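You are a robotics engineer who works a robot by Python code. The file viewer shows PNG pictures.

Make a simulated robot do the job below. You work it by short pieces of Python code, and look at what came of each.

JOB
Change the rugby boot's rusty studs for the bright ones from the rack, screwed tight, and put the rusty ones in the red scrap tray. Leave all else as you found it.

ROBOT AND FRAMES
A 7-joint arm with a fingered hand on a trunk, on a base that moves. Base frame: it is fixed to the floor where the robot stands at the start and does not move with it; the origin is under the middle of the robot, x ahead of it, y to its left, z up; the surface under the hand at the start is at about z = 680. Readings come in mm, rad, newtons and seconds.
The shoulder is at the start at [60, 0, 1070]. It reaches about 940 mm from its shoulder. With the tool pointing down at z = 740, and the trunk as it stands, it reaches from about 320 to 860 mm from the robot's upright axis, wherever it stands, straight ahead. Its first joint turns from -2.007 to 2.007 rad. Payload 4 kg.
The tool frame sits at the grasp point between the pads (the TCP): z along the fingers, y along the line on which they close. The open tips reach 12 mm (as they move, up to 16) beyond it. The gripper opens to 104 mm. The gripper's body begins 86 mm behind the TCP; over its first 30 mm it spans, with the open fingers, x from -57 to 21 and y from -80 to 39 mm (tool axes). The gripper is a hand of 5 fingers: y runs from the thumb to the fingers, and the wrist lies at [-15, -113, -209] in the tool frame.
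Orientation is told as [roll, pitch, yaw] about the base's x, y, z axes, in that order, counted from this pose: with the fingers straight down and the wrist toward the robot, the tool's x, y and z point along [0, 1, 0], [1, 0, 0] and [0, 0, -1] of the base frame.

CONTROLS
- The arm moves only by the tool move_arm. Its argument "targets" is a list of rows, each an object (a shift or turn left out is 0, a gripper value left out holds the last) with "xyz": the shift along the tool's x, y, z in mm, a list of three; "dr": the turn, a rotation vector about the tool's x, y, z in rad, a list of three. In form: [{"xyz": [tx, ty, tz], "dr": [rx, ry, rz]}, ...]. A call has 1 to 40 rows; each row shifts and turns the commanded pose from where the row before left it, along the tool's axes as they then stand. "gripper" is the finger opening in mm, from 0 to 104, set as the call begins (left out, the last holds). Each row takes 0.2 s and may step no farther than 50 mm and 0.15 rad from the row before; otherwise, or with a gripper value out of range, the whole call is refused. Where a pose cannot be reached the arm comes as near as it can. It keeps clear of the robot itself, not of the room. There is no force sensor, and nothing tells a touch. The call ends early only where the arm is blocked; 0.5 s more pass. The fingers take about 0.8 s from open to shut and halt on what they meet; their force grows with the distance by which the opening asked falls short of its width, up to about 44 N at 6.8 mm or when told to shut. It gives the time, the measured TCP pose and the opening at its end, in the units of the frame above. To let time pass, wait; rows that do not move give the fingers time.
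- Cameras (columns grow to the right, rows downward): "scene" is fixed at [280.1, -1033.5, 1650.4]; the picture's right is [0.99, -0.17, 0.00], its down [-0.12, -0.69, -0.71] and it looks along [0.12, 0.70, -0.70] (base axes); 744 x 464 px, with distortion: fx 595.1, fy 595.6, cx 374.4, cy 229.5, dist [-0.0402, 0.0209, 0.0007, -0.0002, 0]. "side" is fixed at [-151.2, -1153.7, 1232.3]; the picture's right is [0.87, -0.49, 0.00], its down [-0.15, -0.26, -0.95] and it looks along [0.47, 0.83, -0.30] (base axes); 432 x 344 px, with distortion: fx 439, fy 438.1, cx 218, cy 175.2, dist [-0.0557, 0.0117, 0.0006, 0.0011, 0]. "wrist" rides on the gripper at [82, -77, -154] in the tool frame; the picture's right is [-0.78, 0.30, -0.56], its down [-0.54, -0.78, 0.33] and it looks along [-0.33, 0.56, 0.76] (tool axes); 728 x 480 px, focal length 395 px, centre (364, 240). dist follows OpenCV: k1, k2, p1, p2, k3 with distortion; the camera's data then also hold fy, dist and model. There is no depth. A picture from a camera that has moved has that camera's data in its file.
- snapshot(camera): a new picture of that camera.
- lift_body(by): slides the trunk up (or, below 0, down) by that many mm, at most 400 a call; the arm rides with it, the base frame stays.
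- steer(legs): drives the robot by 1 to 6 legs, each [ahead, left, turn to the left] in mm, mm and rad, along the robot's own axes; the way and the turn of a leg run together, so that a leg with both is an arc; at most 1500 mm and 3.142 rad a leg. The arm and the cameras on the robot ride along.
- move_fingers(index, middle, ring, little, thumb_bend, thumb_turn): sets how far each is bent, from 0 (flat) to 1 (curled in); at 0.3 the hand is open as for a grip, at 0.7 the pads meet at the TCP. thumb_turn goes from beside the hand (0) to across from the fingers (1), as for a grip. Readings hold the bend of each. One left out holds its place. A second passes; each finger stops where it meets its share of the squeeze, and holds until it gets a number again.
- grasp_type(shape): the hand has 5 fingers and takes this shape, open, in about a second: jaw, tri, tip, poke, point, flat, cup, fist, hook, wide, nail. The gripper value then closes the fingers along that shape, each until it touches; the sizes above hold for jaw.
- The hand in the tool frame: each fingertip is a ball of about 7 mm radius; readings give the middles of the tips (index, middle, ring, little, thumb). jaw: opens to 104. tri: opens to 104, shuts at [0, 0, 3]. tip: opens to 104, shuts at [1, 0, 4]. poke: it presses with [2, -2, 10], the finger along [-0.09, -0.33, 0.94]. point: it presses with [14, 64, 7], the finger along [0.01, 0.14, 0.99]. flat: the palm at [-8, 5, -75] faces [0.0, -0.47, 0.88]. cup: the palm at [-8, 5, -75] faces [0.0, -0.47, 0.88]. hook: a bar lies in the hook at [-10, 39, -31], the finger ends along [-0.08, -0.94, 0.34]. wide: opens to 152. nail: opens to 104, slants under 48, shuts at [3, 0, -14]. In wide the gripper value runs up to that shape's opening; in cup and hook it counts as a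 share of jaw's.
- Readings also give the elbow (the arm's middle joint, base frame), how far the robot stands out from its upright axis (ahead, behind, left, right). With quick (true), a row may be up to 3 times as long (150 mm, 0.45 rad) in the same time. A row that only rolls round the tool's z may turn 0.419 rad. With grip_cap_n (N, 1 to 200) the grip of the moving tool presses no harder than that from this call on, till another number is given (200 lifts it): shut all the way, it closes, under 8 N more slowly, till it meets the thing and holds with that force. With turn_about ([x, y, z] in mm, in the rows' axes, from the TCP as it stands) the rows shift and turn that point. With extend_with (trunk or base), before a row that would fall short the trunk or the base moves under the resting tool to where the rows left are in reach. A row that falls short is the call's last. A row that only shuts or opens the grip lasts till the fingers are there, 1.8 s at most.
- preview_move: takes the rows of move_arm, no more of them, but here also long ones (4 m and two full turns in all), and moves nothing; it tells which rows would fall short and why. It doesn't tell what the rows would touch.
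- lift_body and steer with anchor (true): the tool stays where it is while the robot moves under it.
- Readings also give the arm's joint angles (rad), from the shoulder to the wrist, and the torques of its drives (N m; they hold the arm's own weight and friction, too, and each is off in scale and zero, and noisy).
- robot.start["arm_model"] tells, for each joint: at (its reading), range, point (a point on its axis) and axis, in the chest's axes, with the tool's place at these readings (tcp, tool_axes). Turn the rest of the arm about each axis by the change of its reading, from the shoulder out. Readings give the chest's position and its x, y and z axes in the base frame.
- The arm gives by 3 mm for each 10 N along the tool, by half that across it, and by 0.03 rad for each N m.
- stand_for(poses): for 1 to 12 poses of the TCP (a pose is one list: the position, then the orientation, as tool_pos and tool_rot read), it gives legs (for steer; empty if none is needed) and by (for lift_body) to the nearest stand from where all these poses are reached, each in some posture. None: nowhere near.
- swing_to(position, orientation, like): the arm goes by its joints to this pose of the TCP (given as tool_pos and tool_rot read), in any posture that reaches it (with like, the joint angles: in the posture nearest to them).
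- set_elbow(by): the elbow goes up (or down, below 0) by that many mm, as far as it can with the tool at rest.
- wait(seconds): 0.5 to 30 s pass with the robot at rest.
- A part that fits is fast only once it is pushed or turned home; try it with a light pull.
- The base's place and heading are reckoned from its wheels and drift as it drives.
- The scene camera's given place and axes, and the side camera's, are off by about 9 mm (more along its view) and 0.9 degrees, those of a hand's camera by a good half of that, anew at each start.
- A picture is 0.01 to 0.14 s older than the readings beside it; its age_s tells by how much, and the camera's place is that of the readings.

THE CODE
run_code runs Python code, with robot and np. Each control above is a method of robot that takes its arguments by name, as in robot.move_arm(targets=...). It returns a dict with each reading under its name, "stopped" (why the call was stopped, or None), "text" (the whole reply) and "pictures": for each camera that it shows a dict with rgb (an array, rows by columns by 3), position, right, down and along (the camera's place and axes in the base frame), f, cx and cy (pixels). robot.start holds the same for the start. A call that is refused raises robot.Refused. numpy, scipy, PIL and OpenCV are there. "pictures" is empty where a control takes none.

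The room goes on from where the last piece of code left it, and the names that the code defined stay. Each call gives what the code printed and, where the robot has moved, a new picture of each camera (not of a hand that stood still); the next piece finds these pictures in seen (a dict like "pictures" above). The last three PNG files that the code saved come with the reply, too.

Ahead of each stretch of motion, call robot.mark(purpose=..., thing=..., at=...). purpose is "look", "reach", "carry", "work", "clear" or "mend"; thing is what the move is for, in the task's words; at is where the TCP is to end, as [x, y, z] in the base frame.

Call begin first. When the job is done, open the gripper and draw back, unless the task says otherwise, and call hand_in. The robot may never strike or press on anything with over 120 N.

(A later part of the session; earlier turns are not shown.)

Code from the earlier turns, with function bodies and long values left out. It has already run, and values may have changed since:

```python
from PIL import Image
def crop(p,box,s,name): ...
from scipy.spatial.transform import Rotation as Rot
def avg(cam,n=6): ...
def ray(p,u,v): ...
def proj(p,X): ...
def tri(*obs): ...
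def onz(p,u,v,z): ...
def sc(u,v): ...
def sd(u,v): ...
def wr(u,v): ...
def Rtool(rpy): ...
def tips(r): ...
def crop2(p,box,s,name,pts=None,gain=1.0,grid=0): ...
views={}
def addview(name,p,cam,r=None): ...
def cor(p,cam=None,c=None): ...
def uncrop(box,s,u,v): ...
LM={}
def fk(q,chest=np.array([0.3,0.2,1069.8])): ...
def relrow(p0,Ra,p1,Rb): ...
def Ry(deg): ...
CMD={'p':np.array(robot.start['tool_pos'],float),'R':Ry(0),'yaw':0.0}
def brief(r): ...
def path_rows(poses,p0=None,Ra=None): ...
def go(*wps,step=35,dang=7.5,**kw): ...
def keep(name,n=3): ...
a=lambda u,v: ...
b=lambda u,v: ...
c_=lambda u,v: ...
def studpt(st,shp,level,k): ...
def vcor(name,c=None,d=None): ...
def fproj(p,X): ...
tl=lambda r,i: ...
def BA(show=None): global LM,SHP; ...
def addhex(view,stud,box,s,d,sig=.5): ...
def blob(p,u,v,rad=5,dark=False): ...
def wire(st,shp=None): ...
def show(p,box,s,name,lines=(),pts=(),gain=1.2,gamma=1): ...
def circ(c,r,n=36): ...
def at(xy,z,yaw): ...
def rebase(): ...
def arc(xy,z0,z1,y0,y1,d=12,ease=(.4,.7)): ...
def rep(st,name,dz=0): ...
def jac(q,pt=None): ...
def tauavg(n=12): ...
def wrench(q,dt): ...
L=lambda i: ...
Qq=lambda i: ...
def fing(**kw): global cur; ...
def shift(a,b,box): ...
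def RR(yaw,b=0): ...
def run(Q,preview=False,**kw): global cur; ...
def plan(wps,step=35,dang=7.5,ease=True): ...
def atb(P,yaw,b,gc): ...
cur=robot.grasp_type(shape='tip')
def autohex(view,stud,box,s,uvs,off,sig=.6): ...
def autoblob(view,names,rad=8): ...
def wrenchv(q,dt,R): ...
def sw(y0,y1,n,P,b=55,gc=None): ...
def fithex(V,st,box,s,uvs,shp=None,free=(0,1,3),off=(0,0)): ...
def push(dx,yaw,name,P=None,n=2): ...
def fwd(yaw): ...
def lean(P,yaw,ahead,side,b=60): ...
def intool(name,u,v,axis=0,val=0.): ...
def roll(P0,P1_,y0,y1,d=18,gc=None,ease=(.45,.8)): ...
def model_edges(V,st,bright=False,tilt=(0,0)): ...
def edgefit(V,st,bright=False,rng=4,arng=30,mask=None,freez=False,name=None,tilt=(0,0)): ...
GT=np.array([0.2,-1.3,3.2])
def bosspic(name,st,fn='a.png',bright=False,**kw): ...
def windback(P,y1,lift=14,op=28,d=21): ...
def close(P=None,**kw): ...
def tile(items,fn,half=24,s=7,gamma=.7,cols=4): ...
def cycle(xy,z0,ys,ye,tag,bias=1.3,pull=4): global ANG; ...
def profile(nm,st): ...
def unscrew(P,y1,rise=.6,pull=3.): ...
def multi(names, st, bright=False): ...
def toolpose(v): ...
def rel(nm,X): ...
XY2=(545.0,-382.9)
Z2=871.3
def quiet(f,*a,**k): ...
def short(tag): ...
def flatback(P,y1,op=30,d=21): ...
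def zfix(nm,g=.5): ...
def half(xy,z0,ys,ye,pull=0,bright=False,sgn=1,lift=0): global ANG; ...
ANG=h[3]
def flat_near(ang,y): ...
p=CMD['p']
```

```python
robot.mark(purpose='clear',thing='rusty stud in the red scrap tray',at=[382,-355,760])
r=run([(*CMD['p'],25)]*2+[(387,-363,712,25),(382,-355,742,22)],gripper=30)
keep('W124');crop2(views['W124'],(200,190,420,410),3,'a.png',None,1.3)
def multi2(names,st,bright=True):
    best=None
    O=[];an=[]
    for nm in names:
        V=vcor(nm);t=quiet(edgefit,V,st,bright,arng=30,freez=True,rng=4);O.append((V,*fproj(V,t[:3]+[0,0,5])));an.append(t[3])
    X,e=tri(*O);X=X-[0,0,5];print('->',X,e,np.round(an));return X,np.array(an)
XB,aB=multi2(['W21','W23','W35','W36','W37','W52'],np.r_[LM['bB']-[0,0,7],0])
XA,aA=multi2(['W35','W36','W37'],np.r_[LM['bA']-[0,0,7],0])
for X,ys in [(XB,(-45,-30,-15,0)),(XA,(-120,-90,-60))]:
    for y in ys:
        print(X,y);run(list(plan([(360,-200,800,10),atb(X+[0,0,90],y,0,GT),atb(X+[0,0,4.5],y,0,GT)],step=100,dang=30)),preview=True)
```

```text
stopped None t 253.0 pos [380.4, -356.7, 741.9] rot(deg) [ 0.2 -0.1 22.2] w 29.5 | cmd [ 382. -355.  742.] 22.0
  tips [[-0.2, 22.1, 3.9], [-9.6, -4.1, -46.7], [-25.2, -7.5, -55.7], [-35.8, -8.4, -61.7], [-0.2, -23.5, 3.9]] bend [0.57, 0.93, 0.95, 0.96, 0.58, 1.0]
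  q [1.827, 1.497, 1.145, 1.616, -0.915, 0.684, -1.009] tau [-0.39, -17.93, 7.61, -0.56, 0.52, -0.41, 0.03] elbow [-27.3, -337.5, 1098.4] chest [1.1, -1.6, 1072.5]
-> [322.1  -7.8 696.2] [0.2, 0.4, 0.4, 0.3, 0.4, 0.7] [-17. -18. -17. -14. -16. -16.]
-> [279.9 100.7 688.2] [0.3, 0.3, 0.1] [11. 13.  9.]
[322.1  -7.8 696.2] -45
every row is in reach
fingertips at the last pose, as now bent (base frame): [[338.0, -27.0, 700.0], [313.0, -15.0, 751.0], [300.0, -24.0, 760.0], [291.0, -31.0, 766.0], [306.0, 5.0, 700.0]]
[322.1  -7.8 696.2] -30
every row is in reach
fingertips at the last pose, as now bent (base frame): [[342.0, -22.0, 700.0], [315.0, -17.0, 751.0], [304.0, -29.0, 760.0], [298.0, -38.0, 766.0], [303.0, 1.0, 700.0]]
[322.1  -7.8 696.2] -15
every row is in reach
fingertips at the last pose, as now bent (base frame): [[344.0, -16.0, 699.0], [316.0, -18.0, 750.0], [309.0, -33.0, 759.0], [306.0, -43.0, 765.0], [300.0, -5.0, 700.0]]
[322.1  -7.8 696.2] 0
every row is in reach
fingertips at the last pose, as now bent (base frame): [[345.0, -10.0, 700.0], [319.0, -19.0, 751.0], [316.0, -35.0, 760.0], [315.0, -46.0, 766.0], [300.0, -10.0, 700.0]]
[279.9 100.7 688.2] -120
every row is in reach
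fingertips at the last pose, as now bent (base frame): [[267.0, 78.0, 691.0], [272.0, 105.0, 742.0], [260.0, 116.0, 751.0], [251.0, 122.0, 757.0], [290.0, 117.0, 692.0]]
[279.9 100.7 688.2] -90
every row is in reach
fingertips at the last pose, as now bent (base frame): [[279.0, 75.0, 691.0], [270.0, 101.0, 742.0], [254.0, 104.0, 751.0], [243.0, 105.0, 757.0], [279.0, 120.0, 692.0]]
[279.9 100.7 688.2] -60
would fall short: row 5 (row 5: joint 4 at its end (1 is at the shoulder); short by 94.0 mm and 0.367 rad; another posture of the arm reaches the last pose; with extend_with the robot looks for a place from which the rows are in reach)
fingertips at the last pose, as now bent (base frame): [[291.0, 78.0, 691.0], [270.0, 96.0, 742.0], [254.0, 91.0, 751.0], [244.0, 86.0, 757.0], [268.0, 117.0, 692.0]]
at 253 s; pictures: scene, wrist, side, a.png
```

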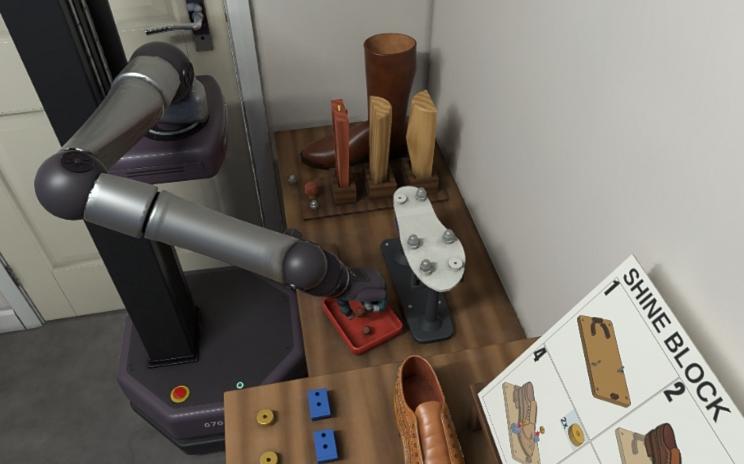

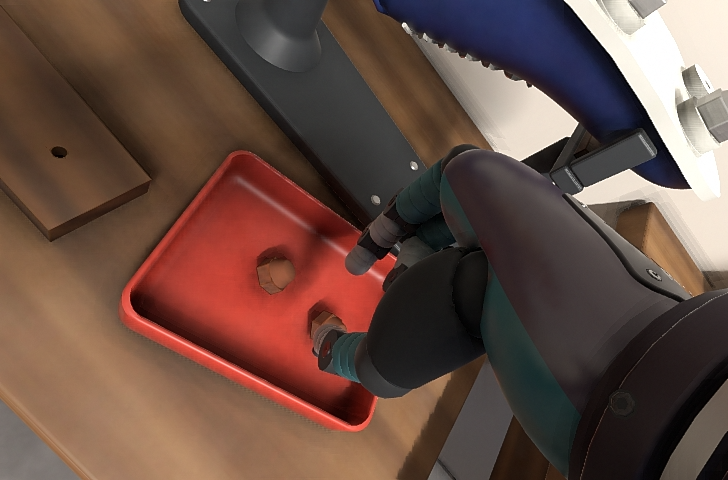

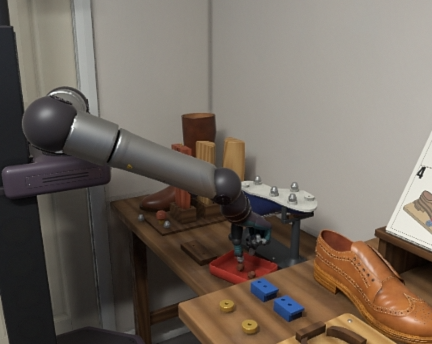

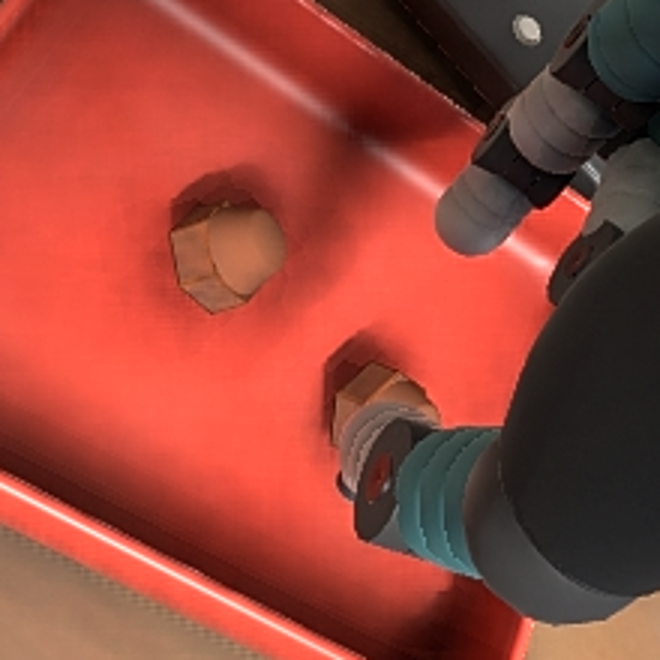

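```python
import inspect
S=avg('scene',4);D=avg('side',4);W=avg('wrist',2)
Image.fromarray(S['rgb']).resize((1488,928),Image.BICUBIC).save('s.png')
Image.fromarray(D['rgb']).resize((1296,1032),Image.BICUBIC).save('d.png')
Image.fromarray(W['rgb']).save('w.png')
print({k:v for k,v in cur.items() if k not in('pictures','text')})
```

```text
{'stopped': None, 'clock': 253.0, 'tool_pos': [380.4, -356.7, 741.9], 'tool_rot': [0.004, -0.001, 0.387], 'gripper_width': 29.5, 'shape': 'tip', 'bend': [0.57, 0.93, 0.95, 0.96, 0.58, 1.0], 'fingertips': [[-0.2, 22.1, 3.9], [-9.6, -4.1, -46.7], [-25.2, -7.5, -55.7], [-35.8, -8.4, -61.7], [-0.2, -23.5, 3.9]], 'joint angles': [1.827, 1.497, 1.145, 1.616, -0.915, 0.684, -1.009], 'joint torques': [-0.39, -17.93, 7.61, -0.56, 0.52, -0.41, 0.03], 'elbow': [-27.3, -337.5, 1098.4], "joints allow a turn about the tool's z of": [4.712, -2.443], 'trunk travel left (down, up)': [-649.0, 341.0], 'robot x, y, heading': [1.1, 0.8, -0.001], 'stands out': [429.0, 276.0, 276.0, 476.0], 'chest position': [1.1, -1.6, 1072.5], 'chest axes': [[1.0, 0.0, -0.0003], [0.0, 1.0, 0.0013], [0.0003, -0.0013, 1.0]]}
at 253 s; pictures: s.png, d.png, w.png
```

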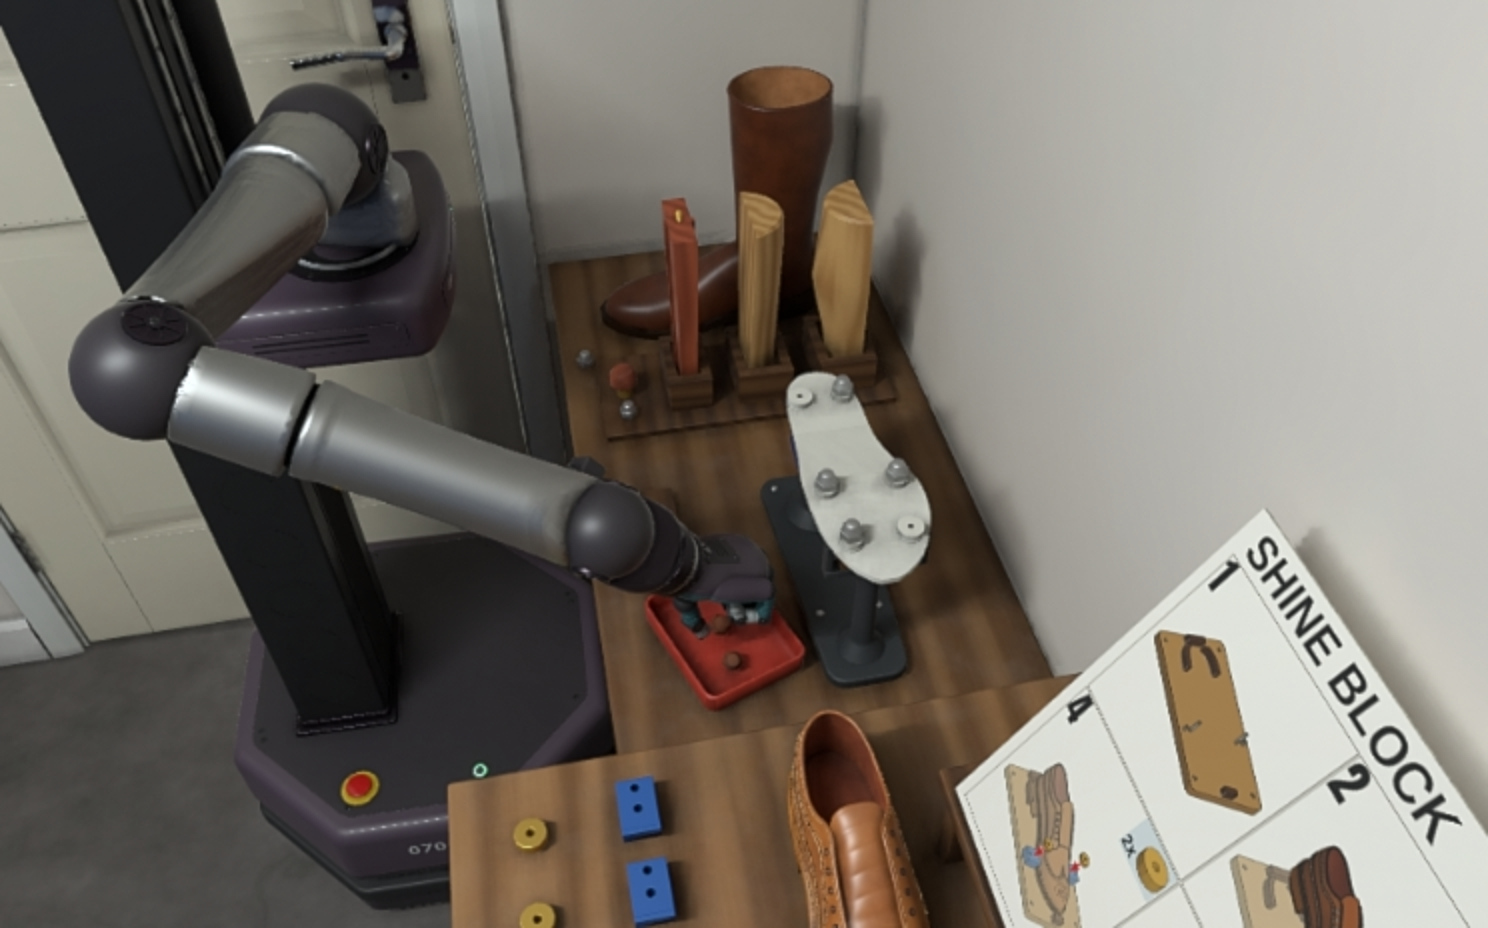

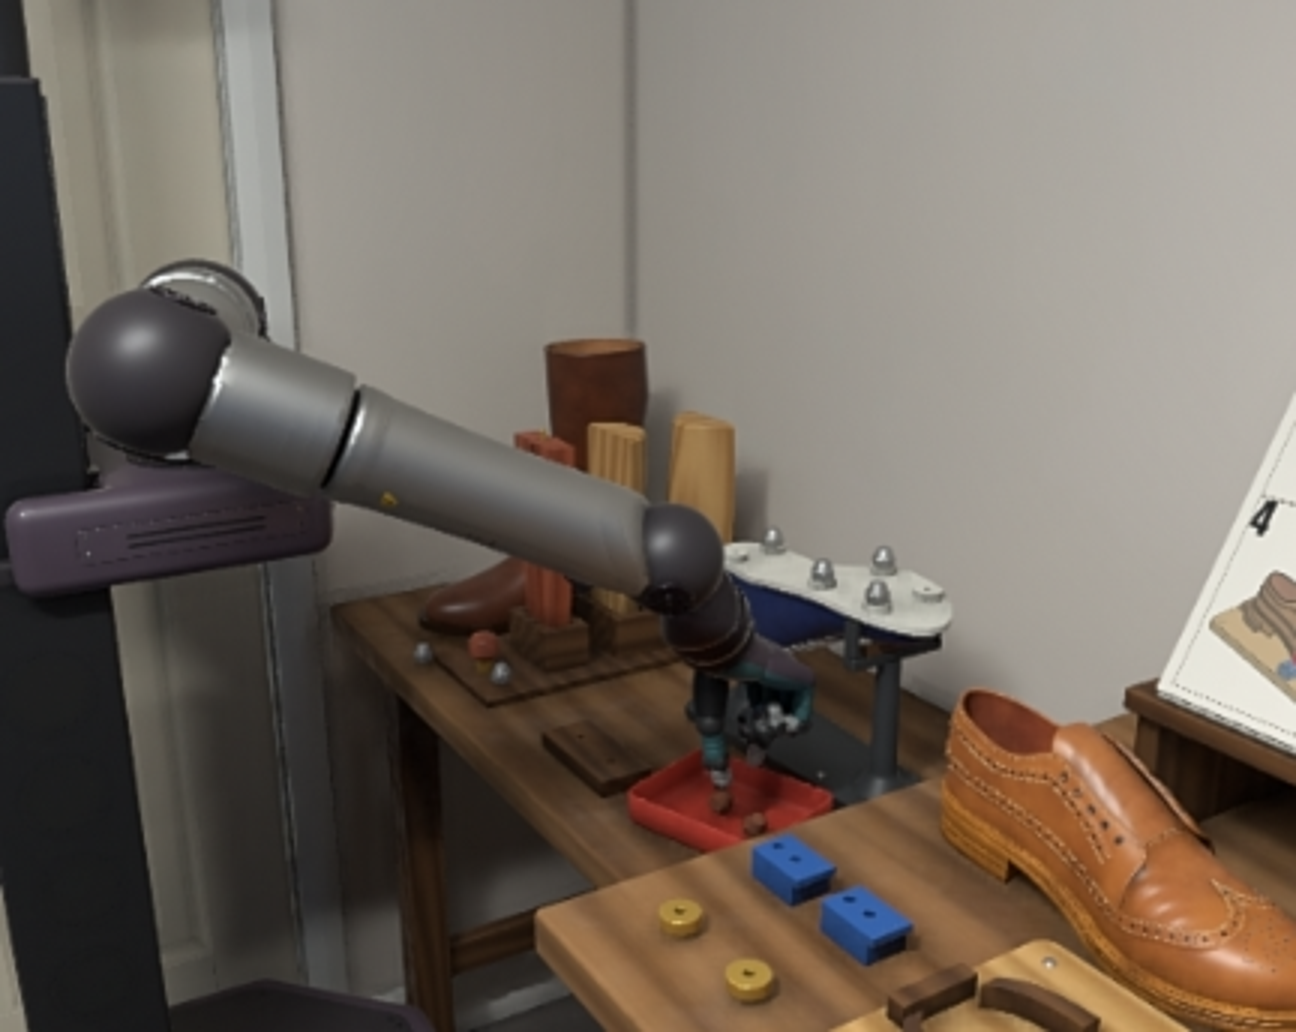

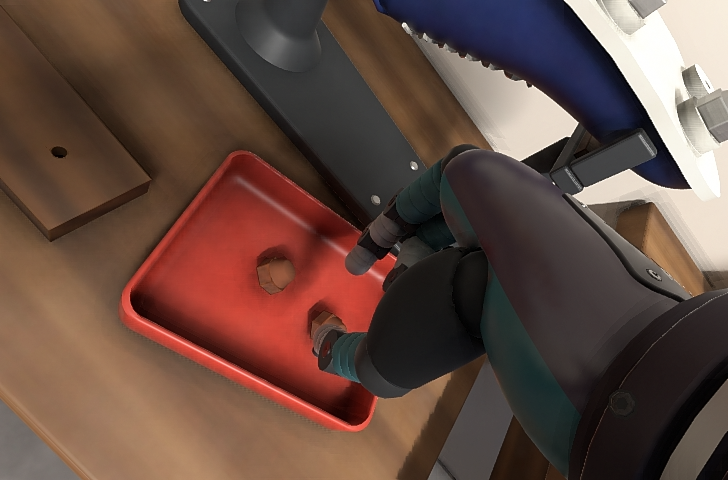

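```python
P=np.array([XB[0],XB[1],XB[2]+4.7])
pre=atb(P+[0,0,42],-38,0,GT)
Q=plan([(365,-320,765,16),(340,-130,780,-20),(324,-30,765,-36),pre],step=45,dang=7.5)
r=quiet(run,Q,preview=True);print(r['text'][:400])
```

```text
every row is in reach
fingertips at the last pose, as now bent (base frame): [[340.0, -25.0, 742.0], [314.0, -16.0, 793.0], [301.0, -26.0, 802.0], [294.0, -34.0, 808.0], [304.0, 3.0, 743.0]]
at 253 s; pictures: scene, wrist, side
```

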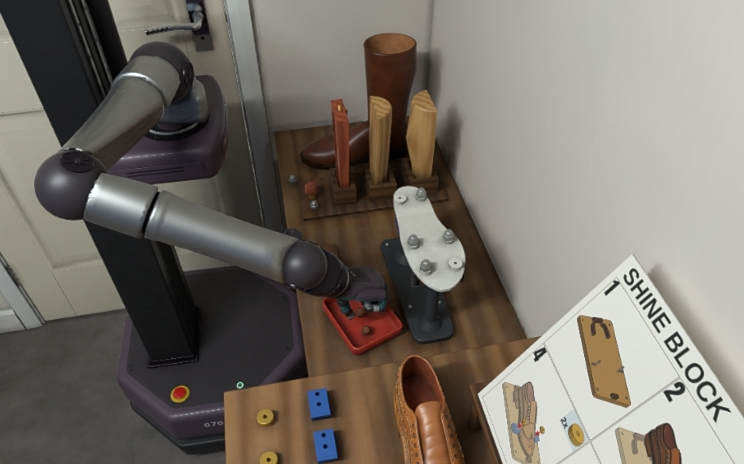

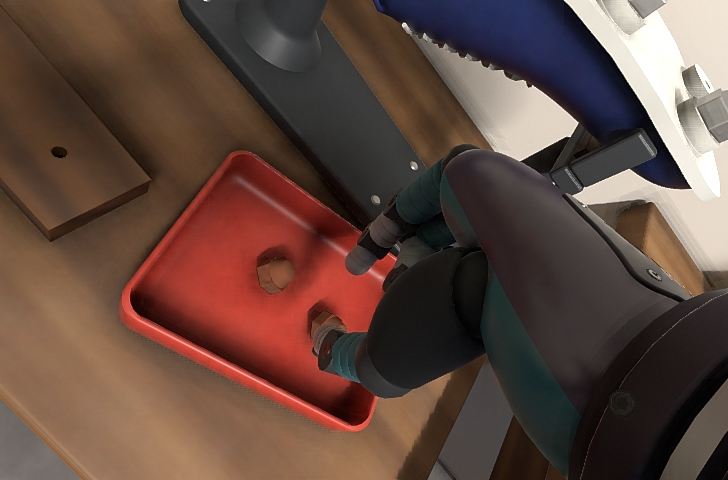

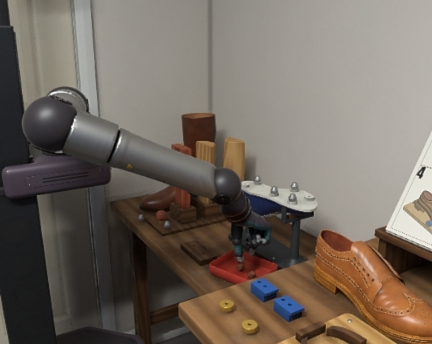

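```python
robot.mark(purpose='reach',thing='bright stud',at=[float(v) for v in atb(P,-38,0,GT)[:3]])
run(Q,gripper=28)
keep('B1',4);V=vcor('B1')
h=edgefit(V,[*XB,-16],True,rng=6,name='b.png');print(rel('B1',h))
c=fproj(V,XB);show(V,(int(c[0])-120,int(c[1])-100,int(c[0])+120,int(c[1])+100),4,'a.png',gamma=.7)
```

```text
stopped None t 256.3 pos [323.3, -11.4, 745.8] rot(deg) [  0.2  -0.2 -38. ] w 29.1 | cmd [323.   -8.8 746.1] -38.0
  tips [[-0.2, 22.1, 3.9], [-9.6, -4.1, -46.7], [-25.2, -7.5, -55.7], [-35.7, -9.3, -61.8], [-0.2, -23.5, 3.9]] bend [0.58, 0.93, 0.95, 0.96, 0.58, 1.0]
  q [0.318, 1.012, 0.501, 2.55, 0.77, -1.187, -0.106] tau [-0.21, -12.41, 1.0, 1.5, -0.15, -0.96, 0.04] elbow [342.0, -95.0, 1255.1] chest [0.5, 1.1, 1068.4]
edgefit [318.4 -15.3 696.2  -2.1] score 0.15
[-7.  -2.3 48.2]
at 256 s; pictures: scene, wrist, side, b.png, a.png
```

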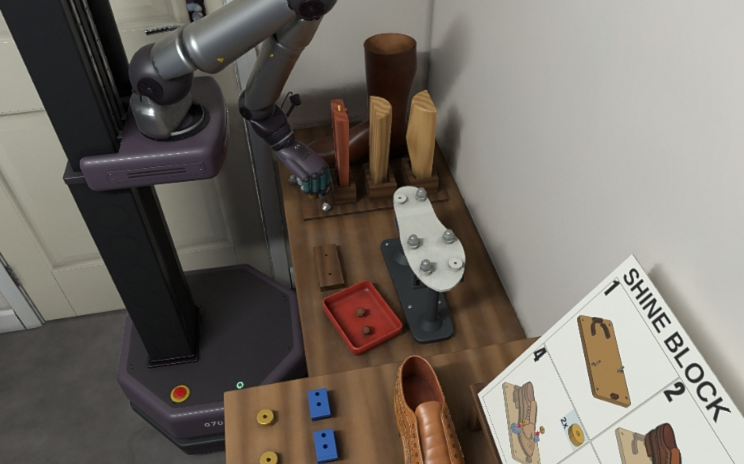

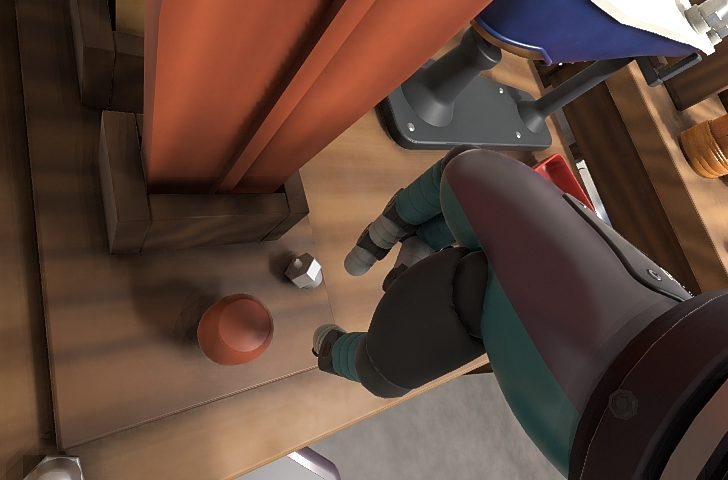

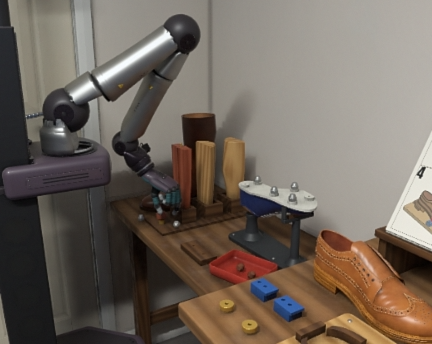

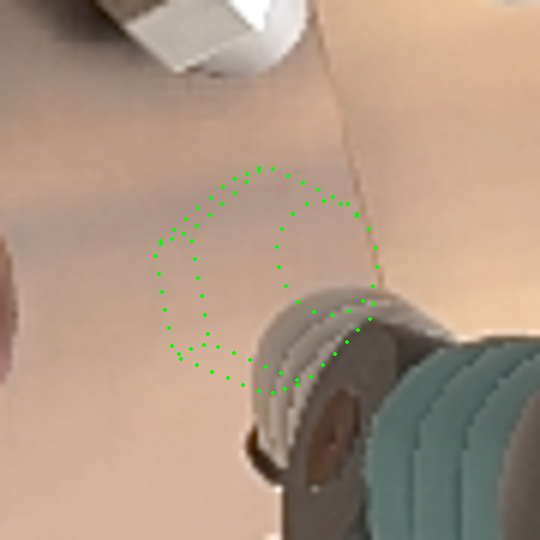

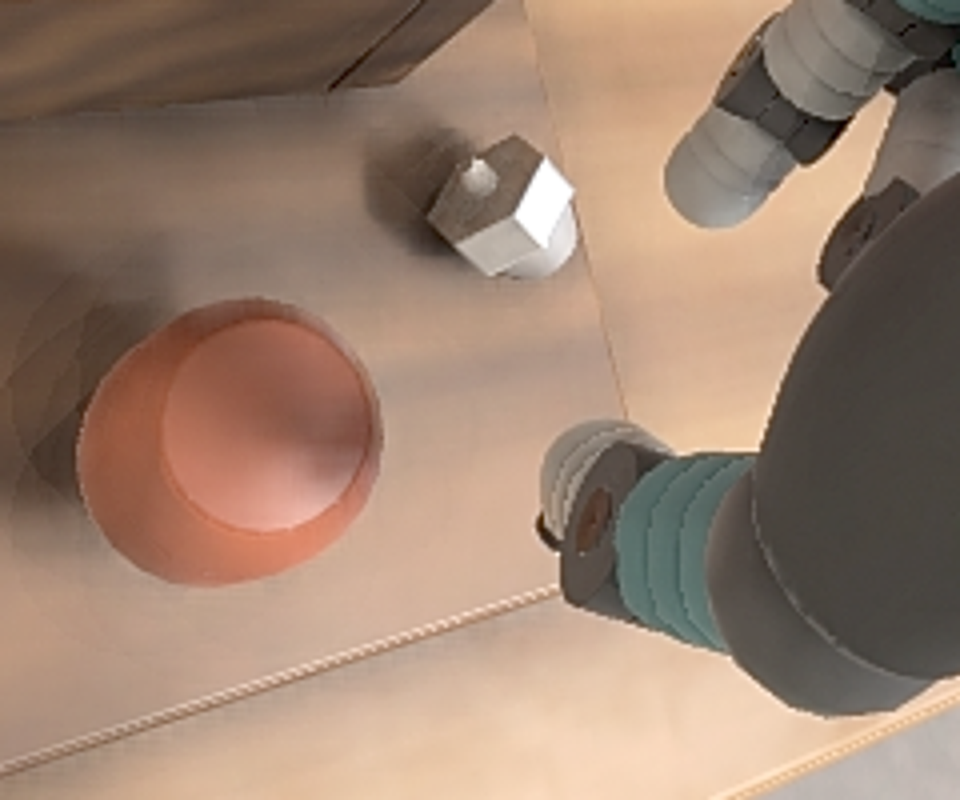

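```python
S2=avg('scene',6);D2=avg('side',6)
def two(A,B,box,s,name,g=.7):
    ims=[Image.fromarray(np.clip(255*(p['rgb']/255.)**g,0,255).astype(np.uint8)).crop(box).resize(((box[2]-box[0])*s,(box[3]-box[1])*s),Image.BICUBIC) for p in (A,B)]
    o=Image.new('RGB',(ims[0].width*2,ims[0].height));o.paste(ims[0],(0,0));o.paste(ims[1],(ims[0].width,0));o.save(name)
two(S,S2,(275,160,365,230),8,'s.png');two(D,D2,(125,190,200,245),10,'d.png')
V=vcor('B1');show(V,(270,235,340,305),12,'a.png',gamma=.8,gain=1.05)
print(cur['text'])
```

```text
clock: 256.3
tool_pos: [323.3, -11.4, 745.8]
tool_rot: [0.004, -0.003, -0.663]
gripper_width: 29.1
shape: tip
bend: [0.58, 0.93, 0.95, 0.96, 0.58, 1.0]
fingertips: [[-0.2, 22.1, 3.9], [-9.6, -4.1, -46.7], [-25.2, -7.5, -55.7], [-35.7, -9.3, -61.8], [-0.2, -23.5, 3.9]]
joint angles: [0.318, 1.012, 0.501, 2.55, 0.77, -1.187, -0.106]
joint torques: [-0.21, -12.41, 1.0, 1.5, -0.15, -0.96, 0.04]
elbow: [342.0, -95.0, 1255.1]
joints allow a turn about the tool's z of: [5.236, -1.571]
trunk travel left (down, up): [-649.0, 341.0]
robot x, y, heading: [1.1, 0.8, -0.001]
stands out: [411.0, 276.0, 276.0, 276.0]
chest position: [0.5, 1.1, 1068.4]
chest axes: [[1.0, 0.0, -0.0012], [0.0, 1.0, -0.0004], [0.0012, 0.0004, 1.0]]
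at 256 s; pictures: s.png, d.png, a.png
```

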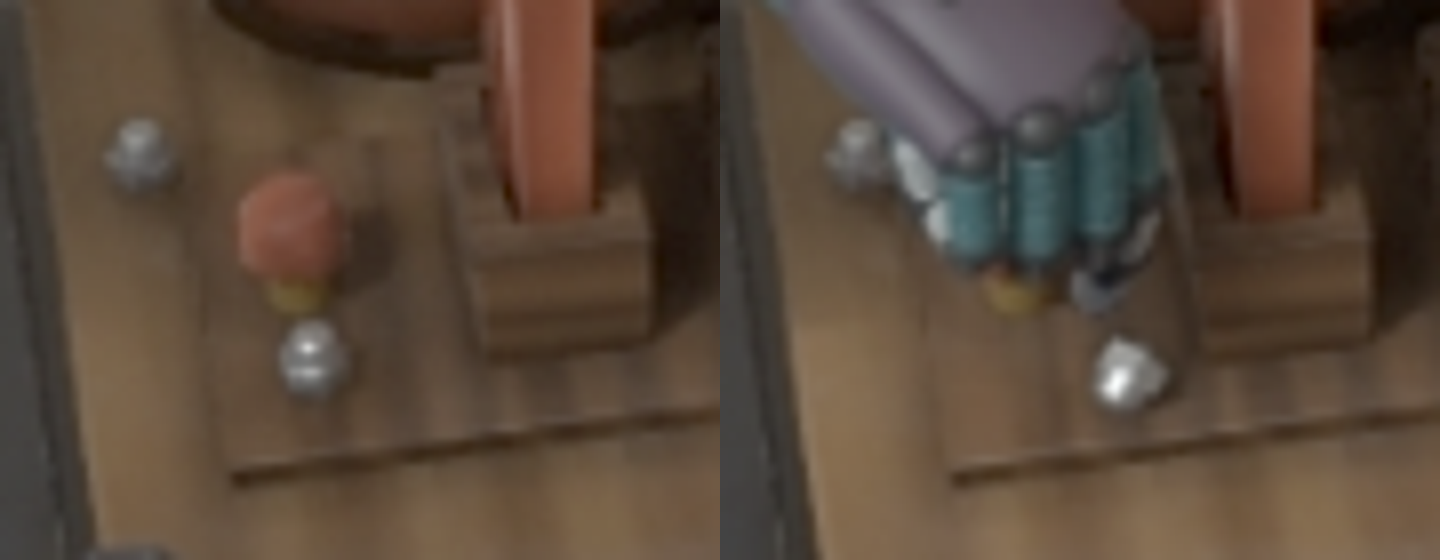

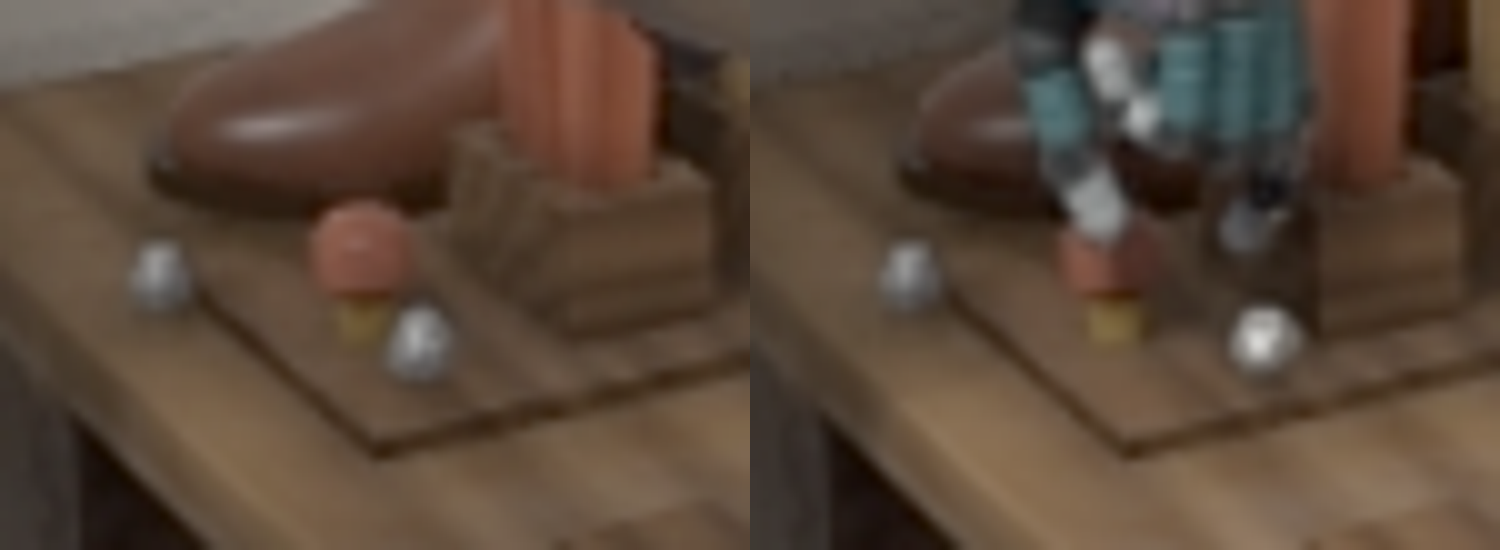

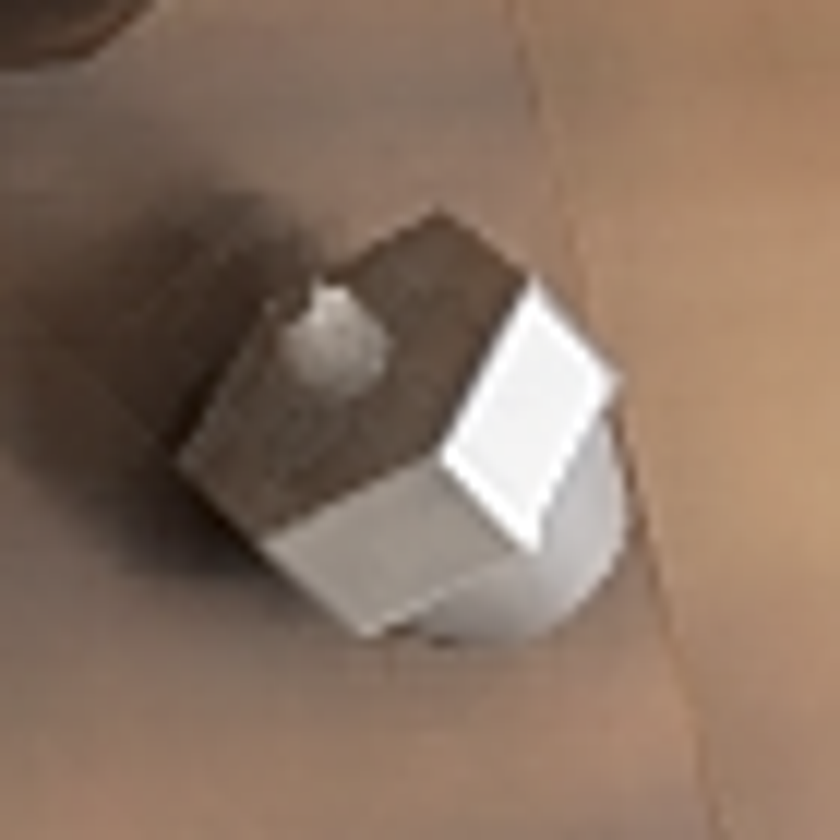

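```python
from scipy.optimize import least_squares
def hexpts(Rr=10.35,Hh=7.8):
    an=np.radians(60*np.arange(6));B=np.c_[Rr*np.cos(an),Rr*np.sin(an),0*an];return B,B+[0,0,Hh]
def px(pts,box,s): return np.array(pts,float)/s+np.array(box[:2])-.5
ub=px([(440,207),(533,277),(440,460),(265,543),(178,462),(272,300)],(270,235),12)
ut=px([(622,378),(535,555),(362,638)],(270,235),12)
B,T=hexpts()
def Rly(az,rollang,el=0):
    # stud z (shank->head) = -s ; s = shank direction
    s=np.array([np.cos(np.radians(az))*np.cos(np.radians(el)),np.sin(np.radians(az))*np.cos(np.radians(el)),np.sin(np.radians(el))])
    z=-s;x=np.cross([0,0,1],z);x/=np.linalg.norm(x);y=np.cross(z,x)
    return np.c_[x,y,z]@Rot.from_euler('z',rollang,degrees=True).as_matrix()
best=[]
for r0 in range(0,360,60):
  for sg in (1,-1):
    idx=[(sg*k)%6 for k in range(6)]
    M=np.r_[B[idx],T[idx[1:4]]];U=np.r_[ub,ut]
    f=lambda x:(fproj(V,M@Rly(*x[3:]).T+x[:3])-U).ravel()
    o=least_squares(f,[345,-10,698,45,r0,0]);best.append((o.cost,o.x,sg))
best.sort(key=lambda t:t[0])
for b in best[:3]: print(round(b[0],2),b[1].round(1),b[2])
sg=best[0][2];idx=[(sg*k)%6 for k in range(6)];M=np.r_[B[idx],T[idx[1:4]]]
for zc in (694,696,698,700):
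    r0=round(best[0][1][4]/60)*60
    o=least_squares(lambda x:(fproj(V,M@Rly(x[2],r0,0).T+[x[0],x[1],zc])-U).ravel(),[345,-10,45]);print(zc,round(o.cost,2),o.x.round(1))
# triangulate with the fixed cameras
Sc=cor(S2,'scene');Dc=cor(D2,'side')
print(tri((V,270+450/12-.5,235+440/12-.5),(Sc,275+(1128-720)/8-.5,160+375/8-.5),(Dc,125+(1265-750)/10-.5,190+342/10-.5)))
print(tri((V,270+450/12-.5,235+440/12-.5),(Sc,275+(1128-720)/8-.5,160+375/8-.5)))
```

```text
0.5 [352.2 -11.7 702.3  50.8 361.1  23.1] 1
0.5 [352.2 -11.7 702.3  50.8 361.1  23.1] 1
0.5 [352.2 -11.7 702.3  50.8   1.1  23.1] 1
694 87.35 [353.4 -16.2  46.1]
696 85.75 [352.9 -15.1  46.1]
698 84.28 [352.5 -14.   46. ]
700 82.97 [352.1 -12.9  45.9]
(array([348.5, -17.4, 699.8]), [0.3, 0.2, 0.3])
(array([348.7, -17.6, 699.6]), [0.2, 0.2])
at 256 s; pictures: none, as the robot has not moved
```

```python
XL=np.array([352.2,-11.7,702.3]);AZ,EL=50.8,23.1
crop=lambda p,box,s,name,g=.7:Image.fromarray(np.clip(255*(p['rgb']/255.)**g,0,255).astype(np.uint8)).crop(box).resize(((box[2]-box[0])*s,(box[3]-box[1])*s),Image.BICUBIC).save(name)
crop(S2,(250,80,360,220),7,'s.png');crop(D2,(110,125,200,235),9,'d.png')
W['cam']='wrist';Wc=cor(W,'wrist');crop(W,(35,130,85,175),14,'a.png')
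for u,v in [(51,152),(67,152),(59,146),(59,159)]: print(onz(Wc,u,v,695))
```

```text
[ 331.2 -218.8  695. ]
[ 336.7 -221.3  695. ]
[ 335.6 -217.4  695. ]
[ 331.9 -223.2  695. ]
at 256 s; pictures: s.png, d.png, a.png
```

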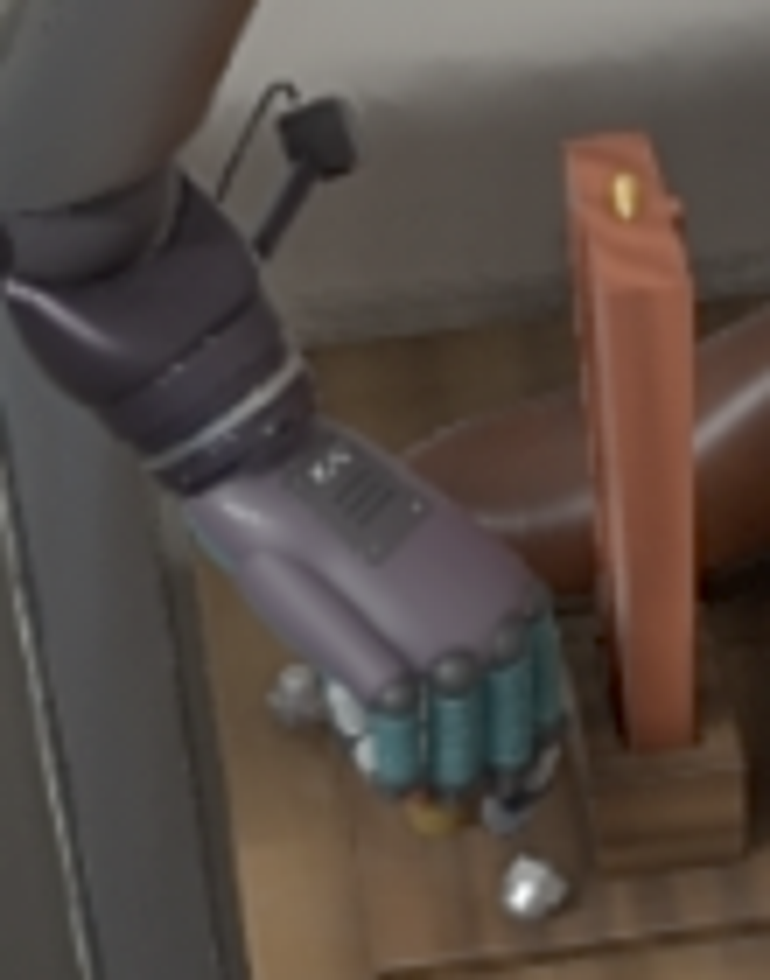

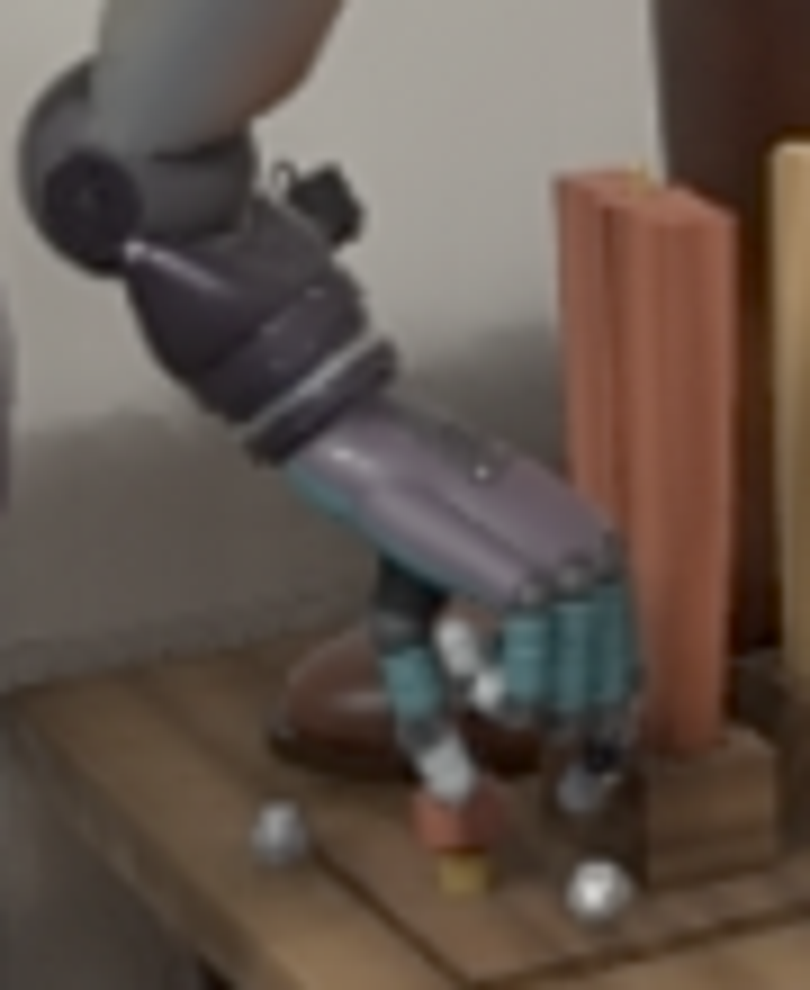

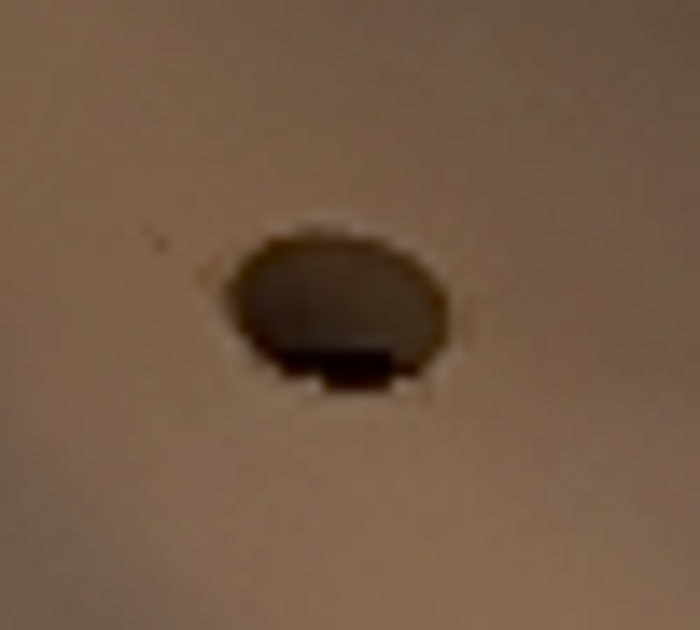

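```python
tp=np.array(cur['tool_pos']);tR=Rtool(cur['tool_rot'])
for nm,a,b in [('little PIP',(400,790),(525,712)),('ring PIP',(455,795),(572,722)),('mid PIP',(512,775),(612,715)),('little MCP',(397,698),(530,592)),('ring MCP',(452,670),(572,573)),('index tip',(507,812),(580,793)),('cam',(318,138),(325,205))]:
    X,e=tri((Sc,*px(a,(250,80),7)),(Dc,*px(b,(110,125),9)));print(nm,((X-tp)@tR).round(0),e)
print('hole',onz(Wc,*px((338,310),(35,130),14),695))
# socket block corners from the wrist picture
for u,v in [(110,253),(147,248),(283,238),(309,214),(300,172),(104,113)]: print((u,v),onz(V,u,v,691),onz(V,u,v,725))
print('board edge',onz(V,318,240,691),onz(V,330,300,691),onz(V,60,450,691),onz(V,310,370,691))
print('knob',onz(V,243,322,730),onz(V,228,332,712))
```

```text
little PIP [-47.  16. -41.] [0.5, 0.5]
ring PIP [-35.  28. -34.] [0.2, 0.2]
mid PIP [-14.  36. -29.] [0.0, 0.0]
little MCP [-50.  20. -83.] [0.8, 0.8]
ring MCP [-32.  29. -84.] [0.4, 0.4]
index tip [ 4. 20.  7.] [0.6, 0.6]
cam [  81.  -84. -174.] [0.2, 0.2]
hole [ 333.9 -219.8  695. ]
(110, 253) [370.8  79.8 691. ] [360.2  82.4 725. ]
(147, 248) [372.2  63.9 691. ] [361.3  69.1 725. ]
(283, 238) [373.4 -10.9 691. ] [362.3   6.2 725. ]
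(309, 214) [389.  -32.8 691. ] [375.5 -12.3 725. ]
(300, 172) [419.8 -33.2 691. ] [401.4 -12.5 725. ]
(104, 113) [448.5  76.4 691. ] [425.5  79.6 725. ]
board edge [370.6 -35.2 691. ] [330.6 -34.  691. ] [290.4 102.8 691. ] [293.2 -10.8 691. ]
knob [322.8  35.9 730. ] [321.4  37.5 712. ]
at 256 s; pictures: none, as the robot has not moved
```

```python
for nm,a,b in [('bottom -x-y',(598,868),(648,880)),('top -x-y',(592,765),(655,768)),('bottom +x-y',(745,855),(775,855)),('red base',(632,748),(665,752)),('red top',(607,285),(660,225))]:
    print(nm,tri((Sc,*px(a,(250,80),7)),(Dc,*px(b,(110,125),9))))
crop(V,(80,100,340,300),4,'a.png',.55)
s=np.array([np.cos(np.radians(AZ))*np.cos(np.radians(EL)),np.sin(np.radians(AZ))*np.cos(np.radians(EL)),np.sin(np.radians(EL))])
PC=XL-4.3*s;print(PC)
def pv(wps,step=40,dang=7.5):
    Q=plan(wps,step,dang)
    if len(Q)>40: Q=Q[np.linspace(0,len(Q)-1,40).round().astype(int)]
    r=quiet(run,Q,preview=True);print(r['text'].split('fingertips')[0][:400])
yk=AZ-90
H1=np.array([332,-166,695+7.5]);H2=np.array([333.5,-220,695+7.5])
for b1 in(-40,-45):
    pv([atb(PC+[0,0,25],yk,b1,GT),atb(PC,yk,b1,GT)])
for H in (H1,H2):
  for y in (0,30,60,90):
    print(H,y,end=' ');pv([atb(PC+[0,0,25],yk,-42,GT),atb(PC+[0,-100,90],(yk+y)/2,10,GT),atb(H+[0,0,25],y,65,GT),atb(H,y,65,GT)])
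```

```text
bottom -x-y (array([371.8,  -6.9, 695.6]), [0.2, 0.2])
top -x-y (array([373.9,  -5.2, 737.8]), [2.5, 2.5])
bottom +x-y (array([421.7,  -6.5, 694. ]), [0.9, 0.9])
red base (array([386.6,   7.8, 734.9]), [0.6, 0.6])
red top (array([386. ,   1.8, 924.9]), [0.1, 0.1])
[349.7001772  -14.76508558 700.6129504 ]
would fall short: row 3, 4, 5, 6, 7 (row 3: the arm would meet the robot's body; short by 5.0 mm and 0.122 rad; the last pose is in reach with the trunk moved by 50.0 mm; with extend_with the robot looks for a place from which the rows are in reach)

would fall short: row 3, 4, 5, 6, 7, 8 (row 3: the arm would meet the robot's body; short by 4.0 mm and 0.105 rad; the last pose is in reach with the trunk moved by 50.0 mm; with extend_with the robot looks for a place from which the rows are in reach)

[ 332.  -166.   702.5] 0 would fall short: row 3, 4, 5, 6 (row 3: the arm would meet the robot's body; short by 5.0 mm and 0.105 rad; another posture of the arm reaches the last pose; with extend_with the robot looks for a place from which the rows are in reach)

[ 332.  -166.   702.5] 30 would fall short: row 3, 4, 5, 6, 23, 24, 25 (row 3: the arm would meet the robot's body; short by 5.0 mm and 0.105 rad; another posture of the arm reaches the last pose; with extend_with the robot looks for a place from which the rows are in reach)

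[ 332.  -166.   702.5] 60 would fall short: row 3, 4, 5, 6, 24, 25, 26, 27 (row 3: the arm would meet the robot's body; short by 5.0 mm and 0.122 rad; another posture of the arm reaches the last pose; with extend_with the robot looks for a place from which the rows are in reach)

[ 332.  -166.   702.5] 90 would fall short: row 3, 4, 5, 6 (row 3: the arm would meet the robot's body; short by 5.0 mm and 0.122 rad; another posture of the arm reaches the last pose; with extend_with the robot looks for a place from which the rows are in reach)

[ 333.5 -220.   702.5] 0 would fall short: row 3, 4, 5, 6 (row 3: the arm would meet the robot's body; short by 5.0 mm and 0.105 rad; another posture of the arm reaches the last pose; with extend_with the robot looks for a place from which the rows are in reach)

[ 333.5 -220.   702.5] 30 would fall short: row 3, 4, 5, 6, 23, 24, 25 (row 3: the arm would meet the robot's body; short by 5.0 mm and 0.105 rad; another posture of the arm reaches the last pose; with extend_with the robot looks for a place from which the rows are in reach)

[ 333.5 -220.   702.5] 60 would fall short: row 3, 4, 5, 6, 25, 26, 27 (row 3: the arm would meet the robot's body; short by 5.0 mm and 0.122 rad; another posture of the arm reaches the last pose; with extend_with the robot looks for a place from which the rows are in reach)

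[ 333.5 -220.   702.5] 90 would fall short: row 3, 4, 5, 6 (row 3: the arm would meet the robot's body; short by 5.0 mm and 0.122 rad; another posture of the arm reaches the last pose; with extend_with the robot looks for a place from which the rows are in reach)
at 256 s; pictures: scene, wrist, side, a.png
```

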